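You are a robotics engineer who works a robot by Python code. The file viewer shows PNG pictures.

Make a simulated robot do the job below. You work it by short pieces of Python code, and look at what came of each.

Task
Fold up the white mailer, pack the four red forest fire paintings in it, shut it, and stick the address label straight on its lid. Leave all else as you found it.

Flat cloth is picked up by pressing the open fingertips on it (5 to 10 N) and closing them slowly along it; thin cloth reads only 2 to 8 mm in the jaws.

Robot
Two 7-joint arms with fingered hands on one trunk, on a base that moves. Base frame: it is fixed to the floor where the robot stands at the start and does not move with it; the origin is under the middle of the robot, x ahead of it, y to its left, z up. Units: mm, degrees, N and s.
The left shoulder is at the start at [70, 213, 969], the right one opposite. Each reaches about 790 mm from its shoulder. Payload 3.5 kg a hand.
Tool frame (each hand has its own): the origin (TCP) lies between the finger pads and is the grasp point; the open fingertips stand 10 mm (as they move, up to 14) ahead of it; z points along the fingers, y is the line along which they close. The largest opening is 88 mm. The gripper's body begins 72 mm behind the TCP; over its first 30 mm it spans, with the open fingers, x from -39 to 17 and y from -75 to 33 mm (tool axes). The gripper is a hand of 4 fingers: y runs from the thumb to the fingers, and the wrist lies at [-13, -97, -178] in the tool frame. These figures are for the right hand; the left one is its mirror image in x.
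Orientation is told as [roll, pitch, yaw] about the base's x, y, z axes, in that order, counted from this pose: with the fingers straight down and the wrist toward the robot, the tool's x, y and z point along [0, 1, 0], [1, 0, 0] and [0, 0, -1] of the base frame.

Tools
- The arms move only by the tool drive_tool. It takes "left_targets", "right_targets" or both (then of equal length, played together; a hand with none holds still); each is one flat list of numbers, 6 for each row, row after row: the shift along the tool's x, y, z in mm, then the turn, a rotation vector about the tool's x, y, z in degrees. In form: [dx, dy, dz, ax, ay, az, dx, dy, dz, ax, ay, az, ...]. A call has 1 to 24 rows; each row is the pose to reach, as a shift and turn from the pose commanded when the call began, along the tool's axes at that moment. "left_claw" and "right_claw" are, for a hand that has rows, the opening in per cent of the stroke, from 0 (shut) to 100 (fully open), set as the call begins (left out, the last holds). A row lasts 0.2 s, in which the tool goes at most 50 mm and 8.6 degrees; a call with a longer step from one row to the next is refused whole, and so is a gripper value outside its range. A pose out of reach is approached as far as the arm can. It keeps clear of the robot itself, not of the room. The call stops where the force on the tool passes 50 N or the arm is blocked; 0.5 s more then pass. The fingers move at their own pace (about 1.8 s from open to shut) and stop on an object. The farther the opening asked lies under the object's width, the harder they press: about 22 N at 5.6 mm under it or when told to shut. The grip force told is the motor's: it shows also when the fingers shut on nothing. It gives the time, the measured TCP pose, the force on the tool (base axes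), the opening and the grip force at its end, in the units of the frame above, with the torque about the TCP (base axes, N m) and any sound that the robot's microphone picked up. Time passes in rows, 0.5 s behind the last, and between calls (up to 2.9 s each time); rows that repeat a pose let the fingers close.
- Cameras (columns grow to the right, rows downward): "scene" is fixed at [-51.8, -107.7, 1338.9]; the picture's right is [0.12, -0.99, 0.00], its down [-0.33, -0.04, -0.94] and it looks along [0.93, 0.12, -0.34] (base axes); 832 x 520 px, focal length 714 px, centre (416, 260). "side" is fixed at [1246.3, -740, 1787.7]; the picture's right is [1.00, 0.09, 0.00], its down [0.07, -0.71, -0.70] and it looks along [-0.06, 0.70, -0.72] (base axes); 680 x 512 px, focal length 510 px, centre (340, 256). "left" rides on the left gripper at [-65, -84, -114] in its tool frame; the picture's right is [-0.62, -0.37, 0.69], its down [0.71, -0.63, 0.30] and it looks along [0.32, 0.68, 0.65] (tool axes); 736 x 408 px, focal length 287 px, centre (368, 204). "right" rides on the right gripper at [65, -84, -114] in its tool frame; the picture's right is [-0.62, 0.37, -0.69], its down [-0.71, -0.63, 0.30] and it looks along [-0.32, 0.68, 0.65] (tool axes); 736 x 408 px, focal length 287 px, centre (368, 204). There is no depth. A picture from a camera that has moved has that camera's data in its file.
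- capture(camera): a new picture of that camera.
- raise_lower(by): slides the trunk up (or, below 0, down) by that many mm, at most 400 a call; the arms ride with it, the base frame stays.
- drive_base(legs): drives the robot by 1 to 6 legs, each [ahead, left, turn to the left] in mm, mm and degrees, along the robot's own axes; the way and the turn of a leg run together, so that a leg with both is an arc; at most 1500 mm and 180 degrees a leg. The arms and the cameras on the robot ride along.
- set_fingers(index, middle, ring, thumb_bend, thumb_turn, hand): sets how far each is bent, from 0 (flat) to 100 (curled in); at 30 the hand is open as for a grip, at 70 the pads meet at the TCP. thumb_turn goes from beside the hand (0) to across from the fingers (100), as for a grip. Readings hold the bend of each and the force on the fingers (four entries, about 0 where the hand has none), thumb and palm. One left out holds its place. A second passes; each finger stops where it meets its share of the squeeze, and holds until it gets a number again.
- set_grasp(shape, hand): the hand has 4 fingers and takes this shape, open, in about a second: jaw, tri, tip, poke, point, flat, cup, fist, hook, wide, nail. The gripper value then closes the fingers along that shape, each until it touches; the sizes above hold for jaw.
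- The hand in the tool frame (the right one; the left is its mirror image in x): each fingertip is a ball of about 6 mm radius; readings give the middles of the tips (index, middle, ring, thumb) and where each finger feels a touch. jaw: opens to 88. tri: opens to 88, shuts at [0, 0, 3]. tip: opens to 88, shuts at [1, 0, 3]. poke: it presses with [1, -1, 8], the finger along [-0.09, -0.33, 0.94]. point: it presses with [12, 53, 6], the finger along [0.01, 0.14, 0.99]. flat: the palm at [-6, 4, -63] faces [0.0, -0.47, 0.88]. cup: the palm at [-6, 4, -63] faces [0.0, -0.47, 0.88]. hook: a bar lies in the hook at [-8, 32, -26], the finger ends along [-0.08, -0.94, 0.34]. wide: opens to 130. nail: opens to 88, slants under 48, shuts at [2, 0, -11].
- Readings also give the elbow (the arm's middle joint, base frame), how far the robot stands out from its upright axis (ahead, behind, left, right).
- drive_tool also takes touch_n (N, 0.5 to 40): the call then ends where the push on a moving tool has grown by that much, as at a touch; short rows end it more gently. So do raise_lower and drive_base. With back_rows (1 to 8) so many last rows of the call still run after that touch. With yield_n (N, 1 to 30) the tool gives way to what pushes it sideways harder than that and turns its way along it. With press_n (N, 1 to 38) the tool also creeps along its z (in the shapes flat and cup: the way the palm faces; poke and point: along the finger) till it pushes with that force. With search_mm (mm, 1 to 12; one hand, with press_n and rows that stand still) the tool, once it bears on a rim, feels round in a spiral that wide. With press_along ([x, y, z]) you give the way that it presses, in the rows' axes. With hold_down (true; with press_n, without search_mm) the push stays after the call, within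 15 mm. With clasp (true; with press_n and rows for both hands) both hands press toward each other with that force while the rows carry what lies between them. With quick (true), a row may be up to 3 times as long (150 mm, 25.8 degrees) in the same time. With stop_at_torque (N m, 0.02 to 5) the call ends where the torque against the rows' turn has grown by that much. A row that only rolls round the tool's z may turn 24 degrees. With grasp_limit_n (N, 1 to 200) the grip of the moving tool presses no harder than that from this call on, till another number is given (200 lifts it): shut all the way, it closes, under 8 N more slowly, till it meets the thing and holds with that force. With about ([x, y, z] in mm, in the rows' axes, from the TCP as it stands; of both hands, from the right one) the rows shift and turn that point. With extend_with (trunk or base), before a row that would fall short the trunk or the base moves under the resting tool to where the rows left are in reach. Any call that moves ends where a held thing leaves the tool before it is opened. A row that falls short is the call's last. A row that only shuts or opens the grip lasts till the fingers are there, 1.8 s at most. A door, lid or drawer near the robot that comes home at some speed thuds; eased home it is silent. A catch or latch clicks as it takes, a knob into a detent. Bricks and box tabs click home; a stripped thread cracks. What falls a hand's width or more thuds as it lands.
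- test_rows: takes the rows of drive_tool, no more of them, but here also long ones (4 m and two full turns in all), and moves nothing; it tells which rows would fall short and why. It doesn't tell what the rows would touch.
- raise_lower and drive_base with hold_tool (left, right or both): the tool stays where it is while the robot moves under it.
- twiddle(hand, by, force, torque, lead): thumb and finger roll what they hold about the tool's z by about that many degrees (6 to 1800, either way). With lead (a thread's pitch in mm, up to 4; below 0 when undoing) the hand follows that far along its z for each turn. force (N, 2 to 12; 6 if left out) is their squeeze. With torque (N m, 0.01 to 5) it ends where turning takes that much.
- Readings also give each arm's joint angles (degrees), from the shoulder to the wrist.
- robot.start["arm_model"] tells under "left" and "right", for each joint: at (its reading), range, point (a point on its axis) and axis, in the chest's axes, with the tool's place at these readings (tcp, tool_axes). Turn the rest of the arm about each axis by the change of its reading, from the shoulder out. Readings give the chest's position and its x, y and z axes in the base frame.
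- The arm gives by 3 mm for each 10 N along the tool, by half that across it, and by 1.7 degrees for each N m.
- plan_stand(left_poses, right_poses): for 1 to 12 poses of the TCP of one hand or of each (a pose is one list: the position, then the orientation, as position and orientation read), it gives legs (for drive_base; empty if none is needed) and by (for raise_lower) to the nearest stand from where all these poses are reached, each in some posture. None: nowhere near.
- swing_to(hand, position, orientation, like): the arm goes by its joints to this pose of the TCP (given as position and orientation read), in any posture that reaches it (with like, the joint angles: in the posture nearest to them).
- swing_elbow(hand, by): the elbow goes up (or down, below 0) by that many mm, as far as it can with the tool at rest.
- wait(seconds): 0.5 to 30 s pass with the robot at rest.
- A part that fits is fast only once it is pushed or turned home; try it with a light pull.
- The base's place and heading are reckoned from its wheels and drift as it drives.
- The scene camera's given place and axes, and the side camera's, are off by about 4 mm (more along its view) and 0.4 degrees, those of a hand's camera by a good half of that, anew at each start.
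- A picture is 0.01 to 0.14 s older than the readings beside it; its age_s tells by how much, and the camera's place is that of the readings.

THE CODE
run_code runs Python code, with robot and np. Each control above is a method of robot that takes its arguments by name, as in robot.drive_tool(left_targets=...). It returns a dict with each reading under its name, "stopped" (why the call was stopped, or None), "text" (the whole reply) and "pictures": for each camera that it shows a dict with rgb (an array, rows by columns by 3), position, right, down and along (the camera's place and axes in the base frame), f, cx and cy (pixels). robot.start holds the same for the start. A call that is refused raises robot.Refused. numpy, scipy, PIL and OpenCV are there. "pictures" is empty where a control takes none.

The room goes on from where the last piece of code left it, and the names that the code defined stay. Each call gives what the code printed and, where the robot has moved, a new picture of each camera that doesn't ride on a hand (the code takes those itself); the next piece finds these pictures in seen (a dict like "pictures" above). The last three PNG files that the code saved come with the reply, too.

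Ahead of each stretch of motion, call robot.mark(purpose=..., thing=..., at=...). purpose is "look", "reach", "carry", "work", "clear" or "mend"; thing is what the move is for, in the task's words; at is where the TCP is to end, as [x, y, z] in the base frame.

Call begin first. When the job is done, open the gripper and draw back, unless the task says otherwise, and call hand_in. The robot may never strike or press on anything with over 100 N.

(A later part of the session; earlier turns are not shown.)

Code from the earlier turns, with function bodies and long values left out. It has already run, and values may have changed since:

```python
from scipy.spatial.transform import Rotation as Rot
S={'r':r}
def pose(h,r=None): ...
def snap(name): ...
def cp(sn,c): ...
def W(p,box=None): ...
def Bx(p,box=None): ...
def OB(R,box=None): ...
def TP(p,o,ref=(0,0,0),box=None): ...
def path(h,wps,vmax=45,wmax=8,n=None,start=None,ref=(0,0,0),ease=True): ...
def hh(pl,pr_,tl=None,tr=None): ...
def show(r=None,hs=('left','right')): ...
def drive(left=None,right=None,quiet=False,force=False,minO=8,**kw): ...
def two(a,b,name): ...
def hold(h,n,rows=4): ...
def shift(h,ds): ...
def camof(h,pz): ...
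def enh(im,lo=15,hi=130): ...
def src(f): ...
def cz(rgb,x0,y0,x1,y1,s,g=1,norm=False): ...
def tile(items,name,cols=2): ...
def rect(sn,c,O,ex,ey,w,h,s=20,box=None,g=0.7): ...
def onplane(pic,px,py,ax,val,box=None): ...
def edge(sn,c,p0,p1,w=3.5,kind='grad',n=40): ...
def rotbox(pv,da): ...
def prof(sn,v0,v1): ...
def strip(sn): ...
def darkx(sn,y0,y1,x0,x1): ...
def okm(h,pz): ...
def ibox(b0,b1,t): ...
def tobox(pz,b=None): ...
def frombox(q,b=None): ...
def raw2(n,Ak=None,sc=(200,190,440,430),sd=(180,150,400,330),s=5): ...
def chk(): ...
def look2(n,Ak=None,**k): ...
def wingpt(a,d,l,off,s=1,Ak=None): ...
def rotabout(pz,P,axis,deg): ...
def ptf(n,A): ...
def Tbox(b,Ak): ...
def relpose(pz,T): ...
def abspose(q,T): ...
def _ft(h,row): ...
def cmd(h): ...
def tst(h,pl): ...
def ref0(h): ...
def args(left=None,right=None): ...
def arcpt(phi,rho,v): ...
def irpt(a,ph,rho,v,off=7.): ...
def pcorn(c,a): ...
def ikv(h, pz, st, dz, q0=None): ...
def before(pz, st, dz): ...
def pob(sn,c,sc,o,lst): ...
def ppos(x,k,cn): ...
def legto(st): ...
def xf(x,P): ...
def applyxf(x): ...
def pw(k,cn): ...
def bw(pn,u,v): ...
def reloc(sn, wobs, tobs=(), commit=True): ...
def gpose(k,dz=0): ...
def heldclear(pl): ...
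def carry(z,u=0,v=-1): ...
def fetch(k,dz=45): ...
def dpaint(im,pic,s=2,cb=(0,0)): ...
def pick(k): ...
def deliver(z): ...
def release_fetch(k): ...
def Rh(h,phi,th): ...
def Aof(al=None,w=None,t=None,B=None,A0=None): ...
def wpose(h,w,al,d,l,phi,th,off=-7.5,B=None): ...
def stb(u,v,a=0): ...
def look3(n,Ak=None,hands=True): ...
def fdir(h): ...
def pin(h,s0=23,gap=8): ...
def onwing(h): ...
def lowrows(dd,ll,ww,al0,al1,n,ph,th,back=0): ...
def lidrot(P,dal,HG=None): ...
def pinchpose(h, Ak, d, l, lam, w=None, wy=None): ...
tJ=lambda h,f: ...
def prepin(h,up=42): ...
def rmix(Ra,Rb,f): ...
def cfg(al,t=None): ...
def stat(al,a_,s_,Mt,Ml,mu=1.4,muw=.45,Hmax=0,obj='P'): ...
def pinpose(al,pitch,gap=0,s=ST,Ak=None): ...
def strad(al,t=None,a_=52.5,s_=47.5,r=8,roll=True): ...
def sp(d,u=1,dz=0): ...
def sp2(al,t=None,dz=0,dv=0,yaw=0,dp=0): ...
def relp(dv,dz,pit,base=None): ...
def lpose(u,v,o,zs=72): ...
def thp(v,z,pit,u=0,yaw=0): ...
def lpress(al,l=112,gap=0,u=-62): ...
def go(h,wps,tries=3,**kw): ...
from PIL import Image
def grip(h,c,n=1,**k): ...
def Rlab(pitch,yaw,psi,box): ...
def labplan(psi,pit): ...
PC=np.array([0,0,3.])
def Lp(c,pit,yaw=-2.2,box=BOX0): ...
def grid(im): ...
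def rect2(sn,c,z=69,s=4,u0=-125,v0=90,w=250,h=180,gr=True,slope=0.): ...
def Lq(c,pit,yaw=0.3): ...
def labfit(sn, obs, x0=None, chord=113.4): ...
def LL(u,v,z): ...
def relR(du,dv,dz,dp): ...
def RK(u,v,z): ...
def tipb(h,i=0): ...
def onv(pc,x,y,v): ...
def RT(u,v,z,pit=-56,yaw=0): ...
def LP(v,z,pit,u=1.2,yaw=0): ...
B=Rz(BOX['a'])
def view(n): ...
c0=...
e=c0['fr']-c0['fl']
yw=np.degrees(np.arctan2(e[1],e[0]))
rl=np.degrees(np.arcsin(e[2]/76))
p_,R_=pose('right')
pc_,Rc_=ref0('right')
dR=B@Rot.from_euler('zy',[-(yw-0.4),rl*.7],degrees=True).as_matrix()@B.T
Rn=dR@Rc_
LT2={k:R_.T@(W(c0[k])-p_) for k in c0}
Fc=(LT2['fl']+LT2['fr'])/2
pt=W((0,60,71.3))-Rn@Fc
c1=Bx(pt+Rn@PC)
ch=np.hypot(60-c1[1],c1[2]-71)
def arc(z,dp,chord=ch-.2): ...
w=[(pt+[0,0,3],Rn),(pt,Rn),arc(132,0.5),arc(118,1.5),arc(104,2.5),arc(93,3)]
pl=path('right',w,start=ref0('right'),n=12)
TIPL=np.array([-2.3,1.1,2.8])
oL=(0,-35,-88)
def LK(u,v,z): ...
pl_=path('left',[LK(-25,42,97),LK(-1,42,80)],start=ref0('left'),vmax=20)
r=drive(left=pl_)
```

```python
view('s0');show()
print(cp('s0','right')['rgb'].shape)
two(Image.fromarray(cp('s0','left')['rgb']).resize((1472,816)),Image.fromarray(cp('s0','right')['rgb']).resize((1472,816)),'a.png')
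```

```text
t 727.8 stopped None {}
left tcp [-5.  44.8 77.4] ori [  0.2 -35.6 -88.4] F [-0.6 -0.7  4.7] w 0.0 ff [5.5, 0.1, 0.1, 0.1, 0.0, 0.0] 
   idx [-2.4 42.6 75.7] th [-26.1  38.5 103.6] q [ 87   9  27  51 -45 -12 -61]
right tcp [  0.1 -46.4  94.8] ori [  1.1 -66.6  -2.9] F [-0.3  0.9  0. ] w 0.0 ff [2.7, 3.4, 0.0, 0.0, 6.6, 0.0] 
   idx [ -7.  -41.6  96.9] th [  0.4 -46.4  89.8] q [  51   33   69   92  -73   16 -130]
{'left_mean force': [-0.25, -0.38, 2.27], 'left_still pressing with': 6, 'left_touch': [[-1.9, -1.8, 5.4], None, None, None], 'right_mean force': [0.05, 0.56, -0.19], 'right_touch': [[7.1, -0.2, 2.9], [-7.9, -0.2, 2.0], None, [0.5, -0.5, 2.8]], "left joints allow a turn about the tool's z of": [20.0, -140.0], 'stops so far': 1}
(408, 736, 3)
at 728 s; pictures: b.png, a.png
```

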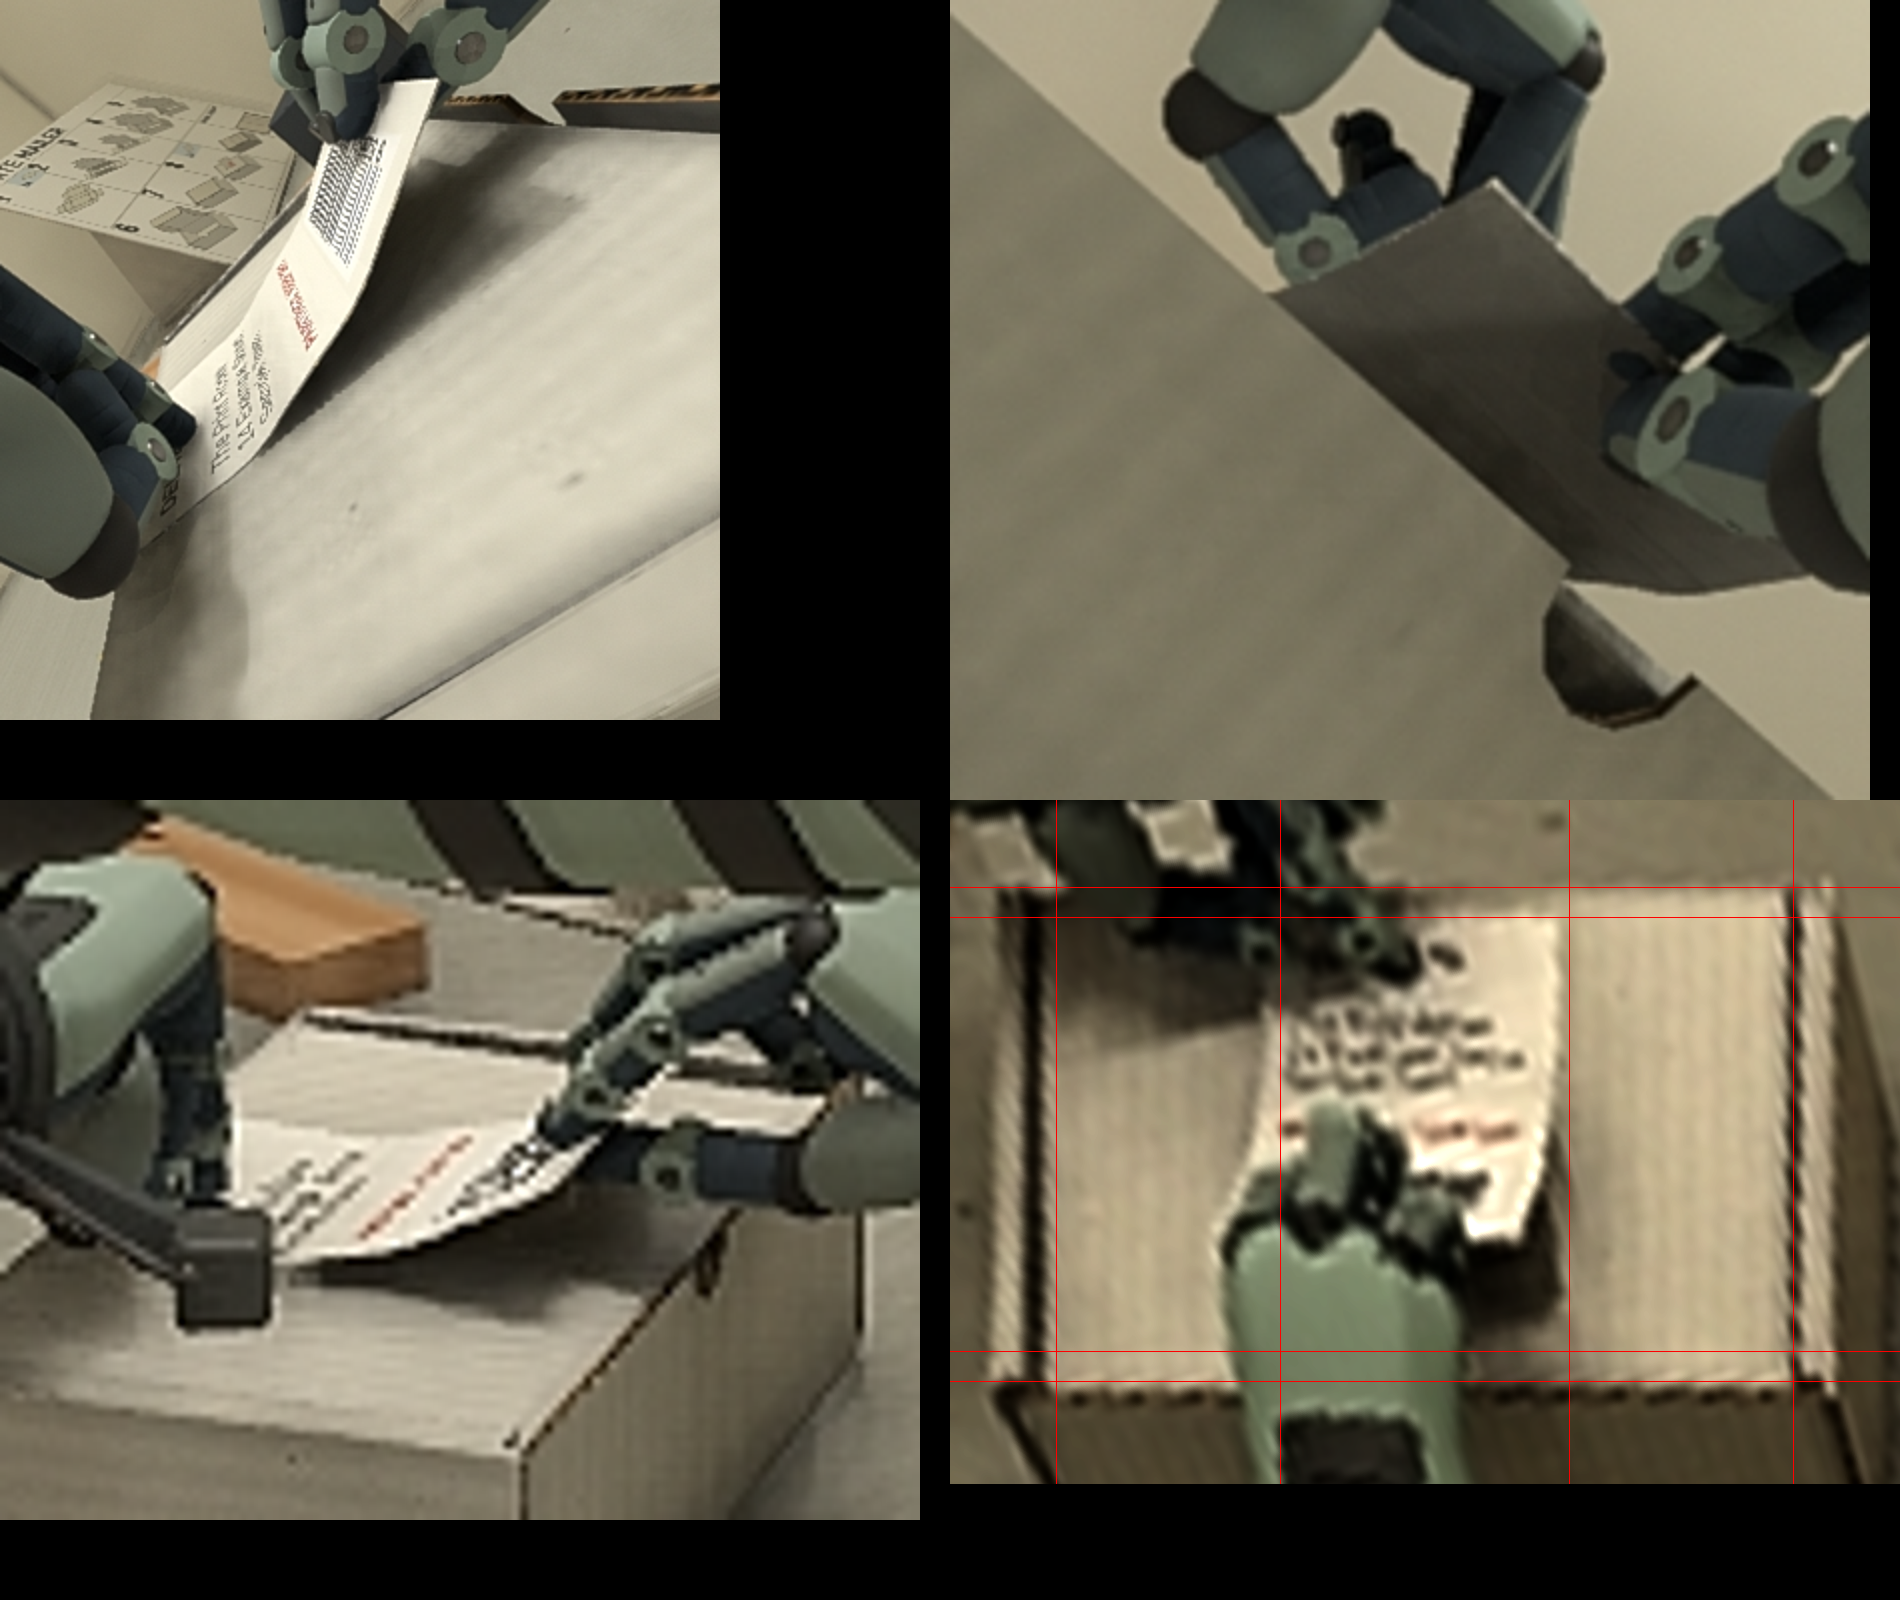

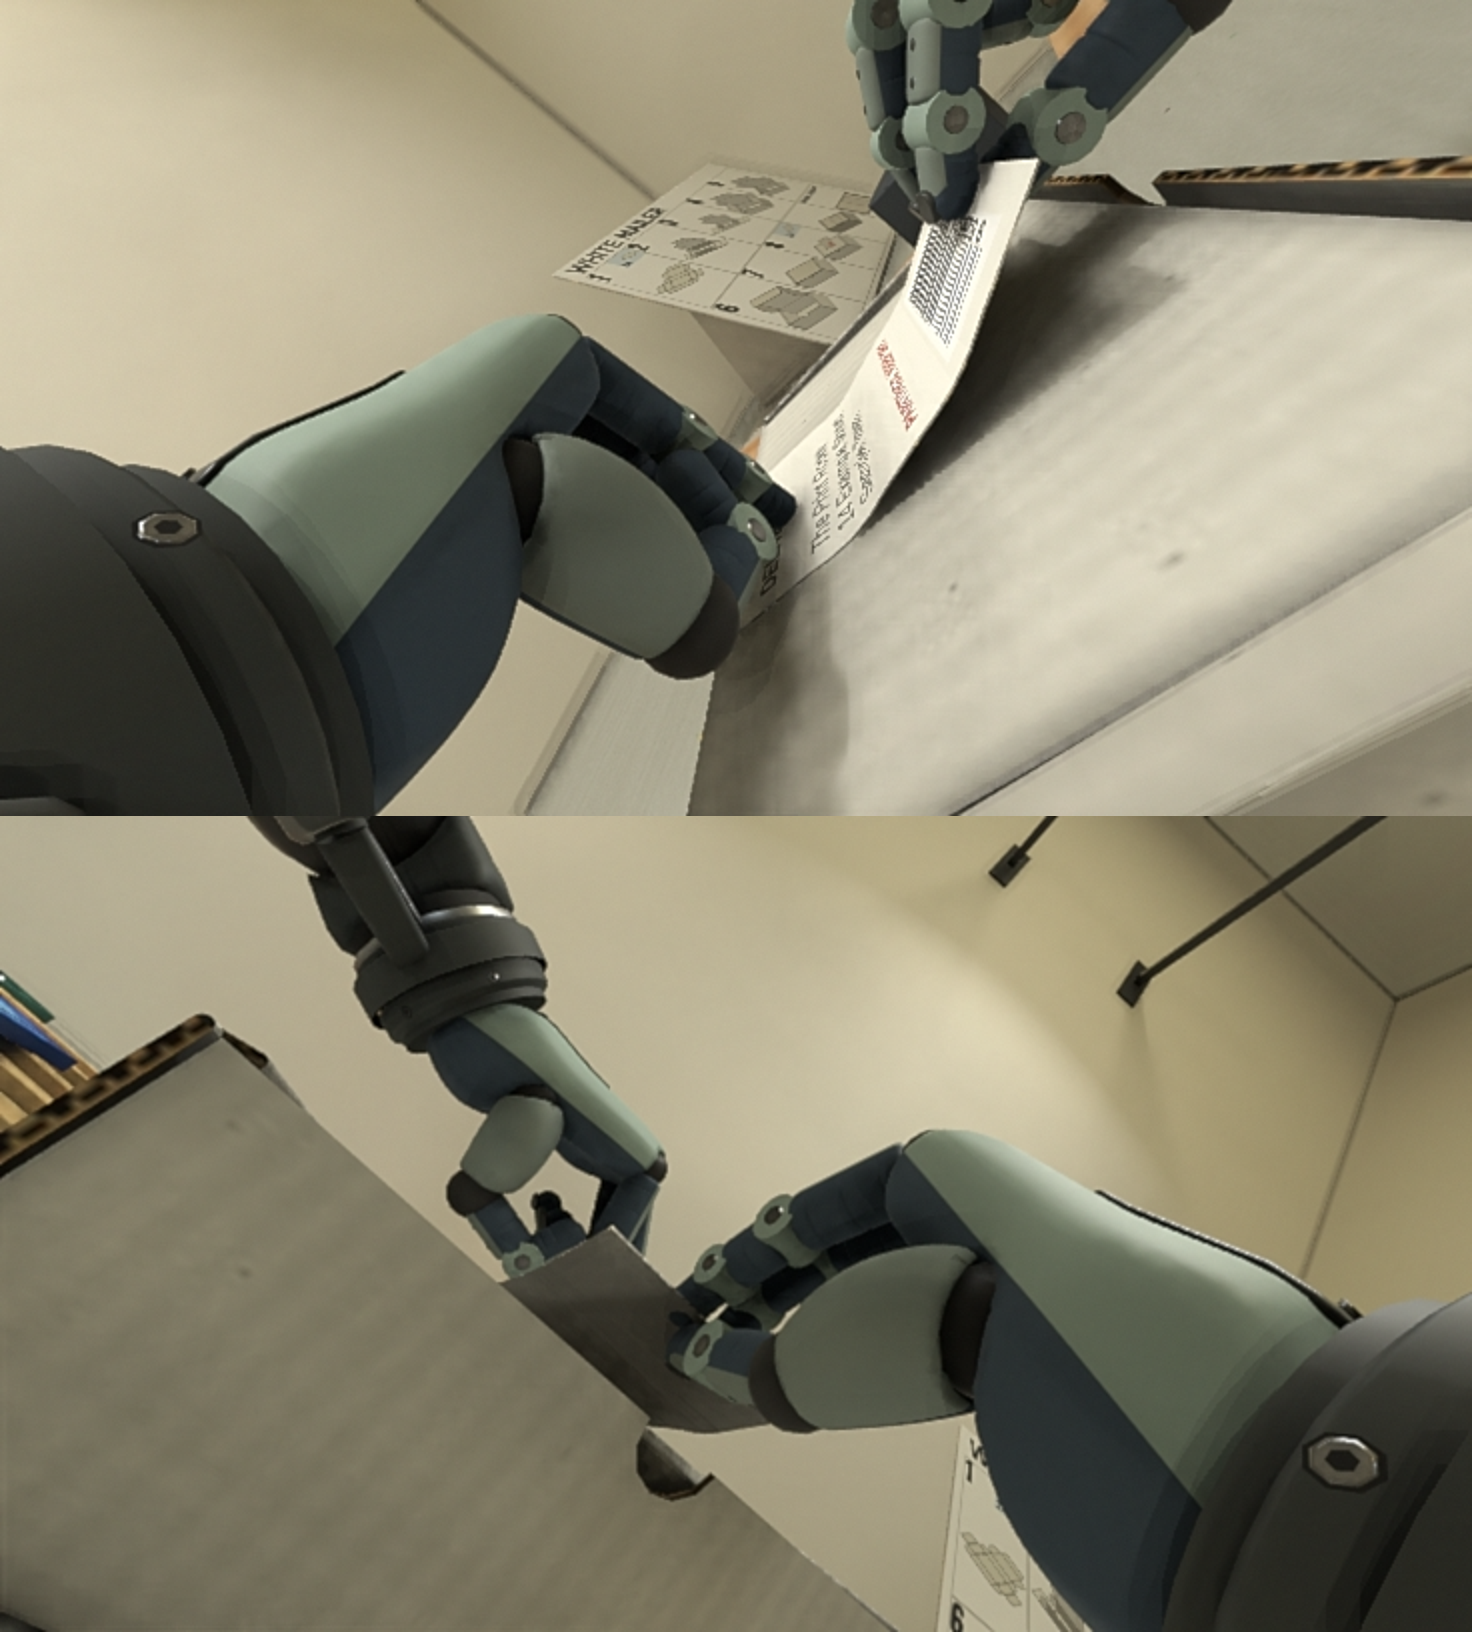

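```python
robot.mark(purpose='clear',thing='address label',at=[float(x) for x in pose('right')[0]])
grip('right',16,grasp_limit_n=200)
view('s1');show()
```

```text
t 729.5 stopped None {}
right tcp [  0.1 -45.2  95.8] ori [  1.1 -66.6  -2.9] F [ 0.1  1.6 -1. ] w 18.1 ff [0.0, 0.0, 0.0, 0.1, 0.4, 0.0] 
   idx [ -6.6 -37.1 106.9] th [ -0.1 -49.7  79.3] q [  51   33   69   92  -73   16 -130]
{'left_mean force': [-0.25, -0.92, 5.79], 'left_still pressing with': 6, 'left_touch': [[-1.9, -1.7, 4.9], None, None, None], 'right_mean force': [0.12, 0.59, -0.27], 'right_touch': [None, None, None, [-0.6, -11.0, 0.2]], "right joints allow a turn about the tool's z of": [100.0, -160.0], 'stops so far': 1}
[[7.0, 13.3, 2.9], [-6.6, 12.9, 4.1], [-21.8, -6.1, -46.1], [-0.1, -16.9, 2.4]] 0.1
t 729.5 stopped None {}
left tcp [-4.9 45.1 77.4] ori [  0.2 -35.6 -88.4] F [-0.3 -0.5  7.4] w 0.0 ff [6.3, 0.0, 0.0, 0.0, 0.0, 0.1] 
   idx [-2.4 42.8 75.7] th [-26.   38.7 103.6] q [ 87   9  27  51 -45 -12 -61]
right tcp [  0.1 -45.2  95.8] ori [  1.1 -66.6  -2.9] F [ 0.1  1.6 -1. ] w 18.1 ff [0.0, 0.0, 0.0, 0.1, 0.4, 0.0] 
   idx [ -6.6 -37.1 106.9] th [ -0.1 -49.7  79.3] q [  51   33   69   92  -73   16 -130]
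{'left_mean force': [-0.25, -0.92, 5.79], 'left_still pressing with': 6, 'left_touch': [[-1.9, -1.7, 4.9], None, None, None], 'right_mean force': [0.12, 0.59, -0.27], 'right_touch': [None, None, None, [-0.6, -11.0, 0.2]], "right joints allow a turn about the tool's z of": [100.0, -160.0], 'stops so far': 1}
at 730 s; pictures: scene, side, b.png
```

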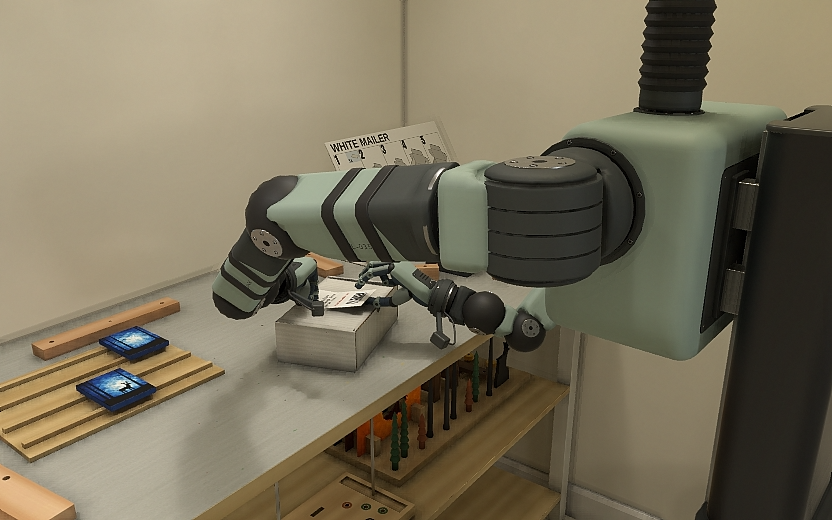

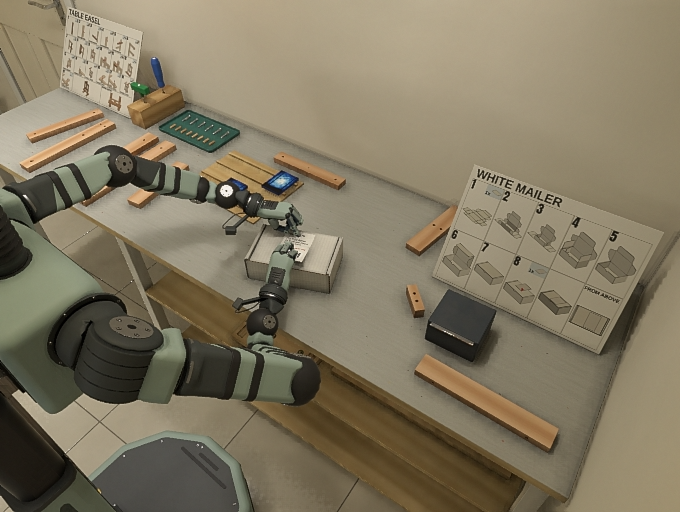

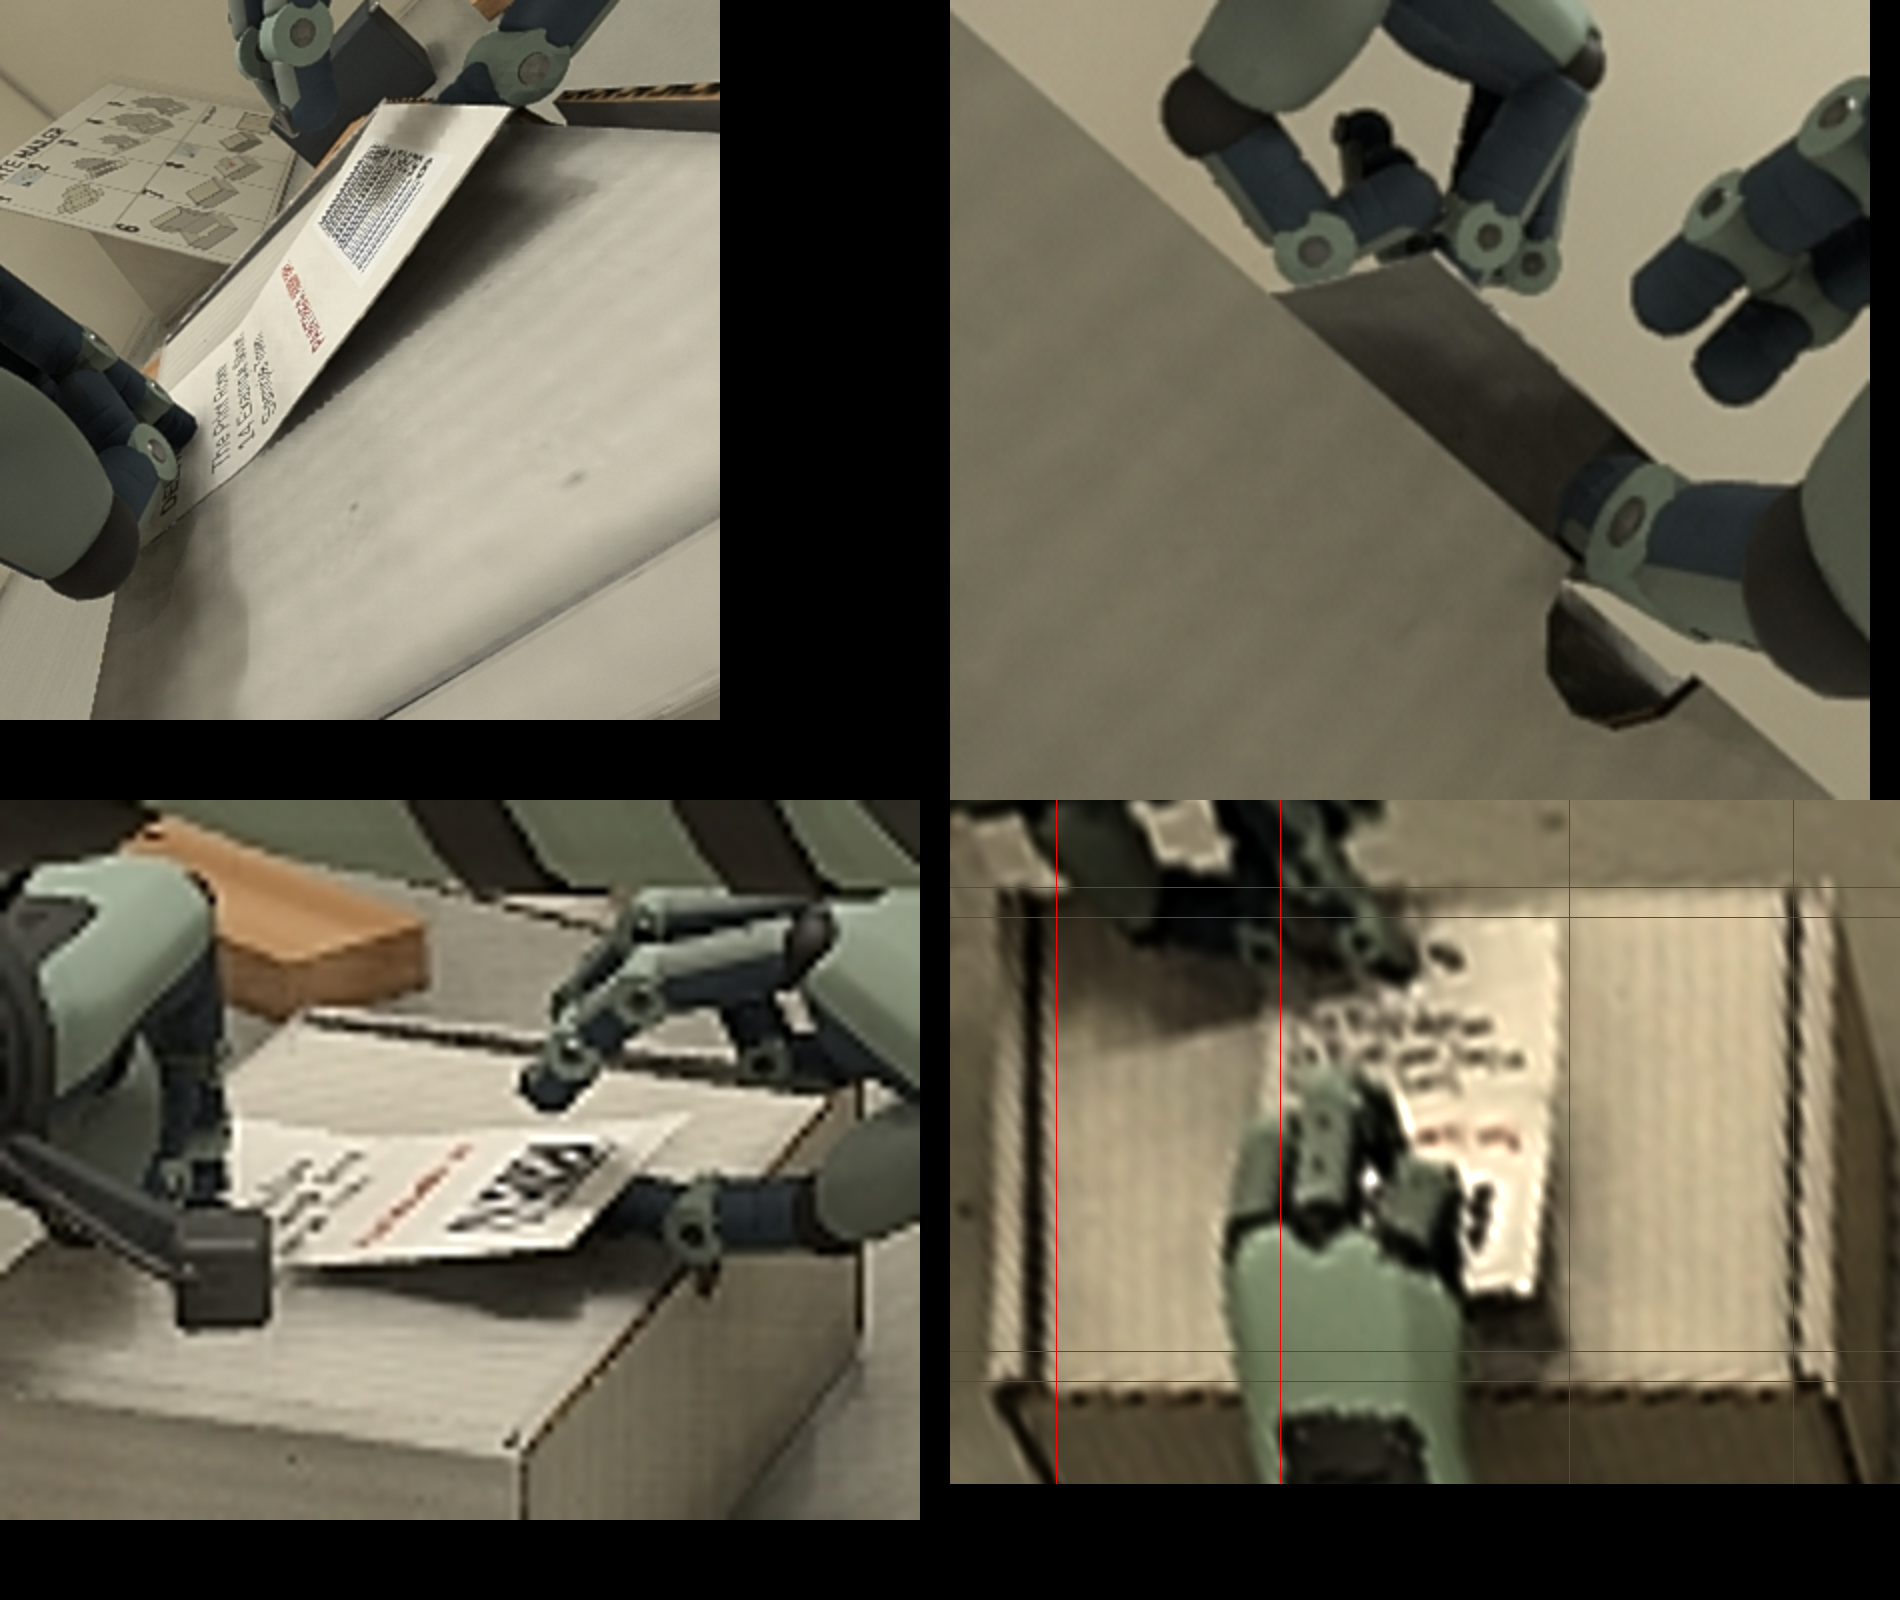

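```python
robot.mark(purpose='clear',thing='address label',at=[float(x) for x in W((0,-60,97))])
pl=shift('right',[(0,-2,.3),(0,-4,.6)])
drive(right=pl)
view('s2');show(hs=('left',))
```

```text
t 730.5 stopped None {}
right tcp [ -0.4 -50.   96.6] ori [  1.2 -66.6  -3. ] F [ 0.6 -0.6  0.2] w 14.8 ff [0.1, 0.0, 0.1, 0.0, 0.0, 0.0] 
   idx [ -7.  -41.9 107.7] th [ -0.9 -53.7  83.9] q [  51   34   68   93  -74   16 -131]
{'left_still pressing with': 6, 'left_touch': [[-1.9, -2.6, 5.6], None, None, None], "right joints allow a turn about the tool's z of": [100.0, -160.0], 'stops so far': 1}
t 730.5 stopped None {}
left tcp [-5.  45.  77.4] ori [  0.2 -35.6 -88.4] F [-0.2 -1.1  5.6] w 0.0 ff [5.9, 0.0, 0.0, 0.0, 0.1, 0.0] 
   idx [-2.5 42.8 75.7] th [-26.1  38.7 103.6] q [ 87   9  27  51 -45 -12 -61]
{'left_still pressing with': 6, 'left_touch': [[-1.9, -2.6, 5.6], None, None, None], "right joints allow a turn about the tool's z of": [100.0, -160.0], 'stops so far': 1}
at 730 s; pictures: scene, side, b.png
```

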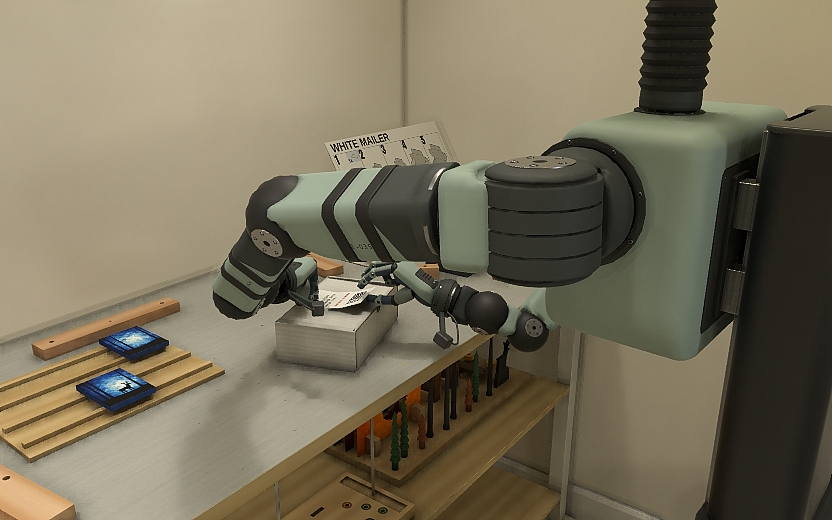

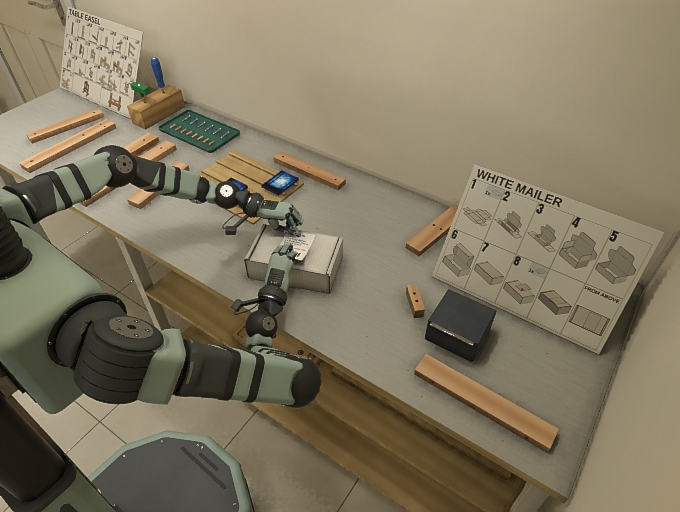

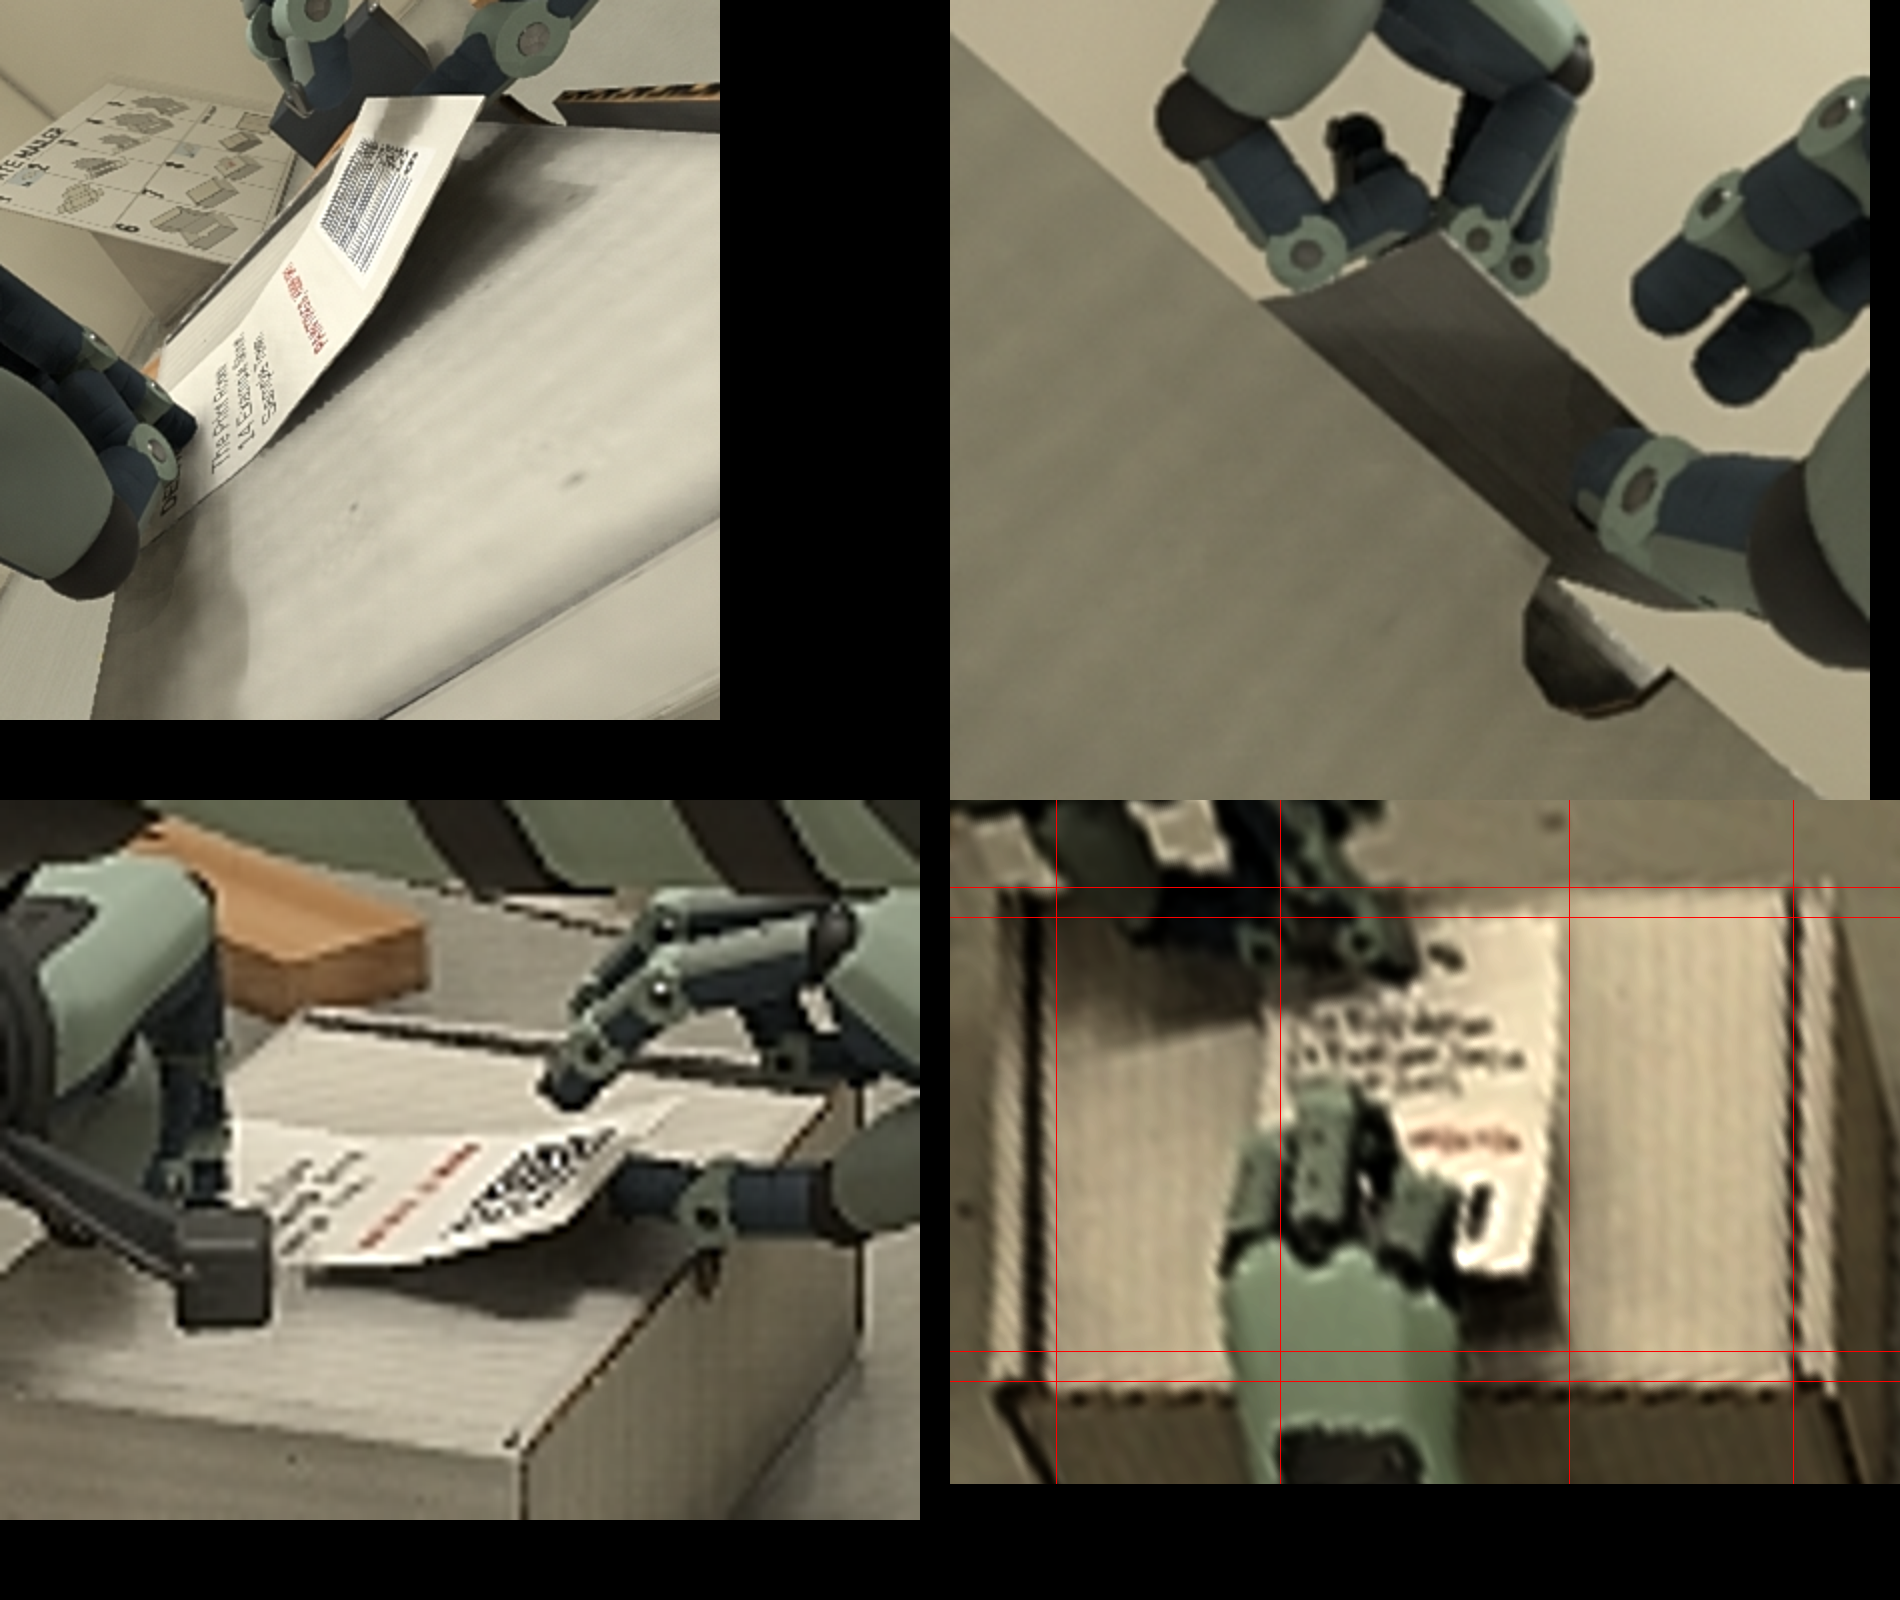

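```python
pl=shift('right',[(0,-2.5,0),(0,-5,0),(0,-7.5,0),(0,-10,0)])
drive(right=pl)
view('s3');show(hs=('left',))
```

```text
t 731.8 stopped None {}
right tcp [  0.1 -59.8  96.8] ori [  1.1 -66.6  -2.9] F [-0.3  0.1  0. ] w 15.4 ff [0.0, 0.1, 0.1, 0.1, 0.0, 0.0] 
   idx [ -6.6 -51.7 107.9] th [ -0.3 -63.4  83.2] q [  47   36   73   96  -71   13 -134]
{'left_still pressing with': 6, 'left_touch': [[-1.9, -2.1, 5.1], None, None, None], "right joints allow a turn about the tool's z of": [100.0, -160.0], 'stops so far': 1}
t 731.8 stopped None {}
left tcp [-4.9 45.1 77.4] ori [  0.2 -35.6 -88.4] F [-0.6  0.2  5.9] w 0.0 ff [5.7, 0.0, 0.0, 0.0, 0.0, 0.0] 
   idx [-3.4 43.6 75. ] th [-27.2  39.2 103.1] q [ 87   9  27  51 -45 -12 -61]
{'left_still pressing with': 6, 'left_touch': [[-1.9, -2.1, 5.1], None, None, None], "right joints allow a turn about the tool's z of": [100.0, -160.0], 'stops so far': 1}
at 732 s; pictures: scene, side, b.png
```

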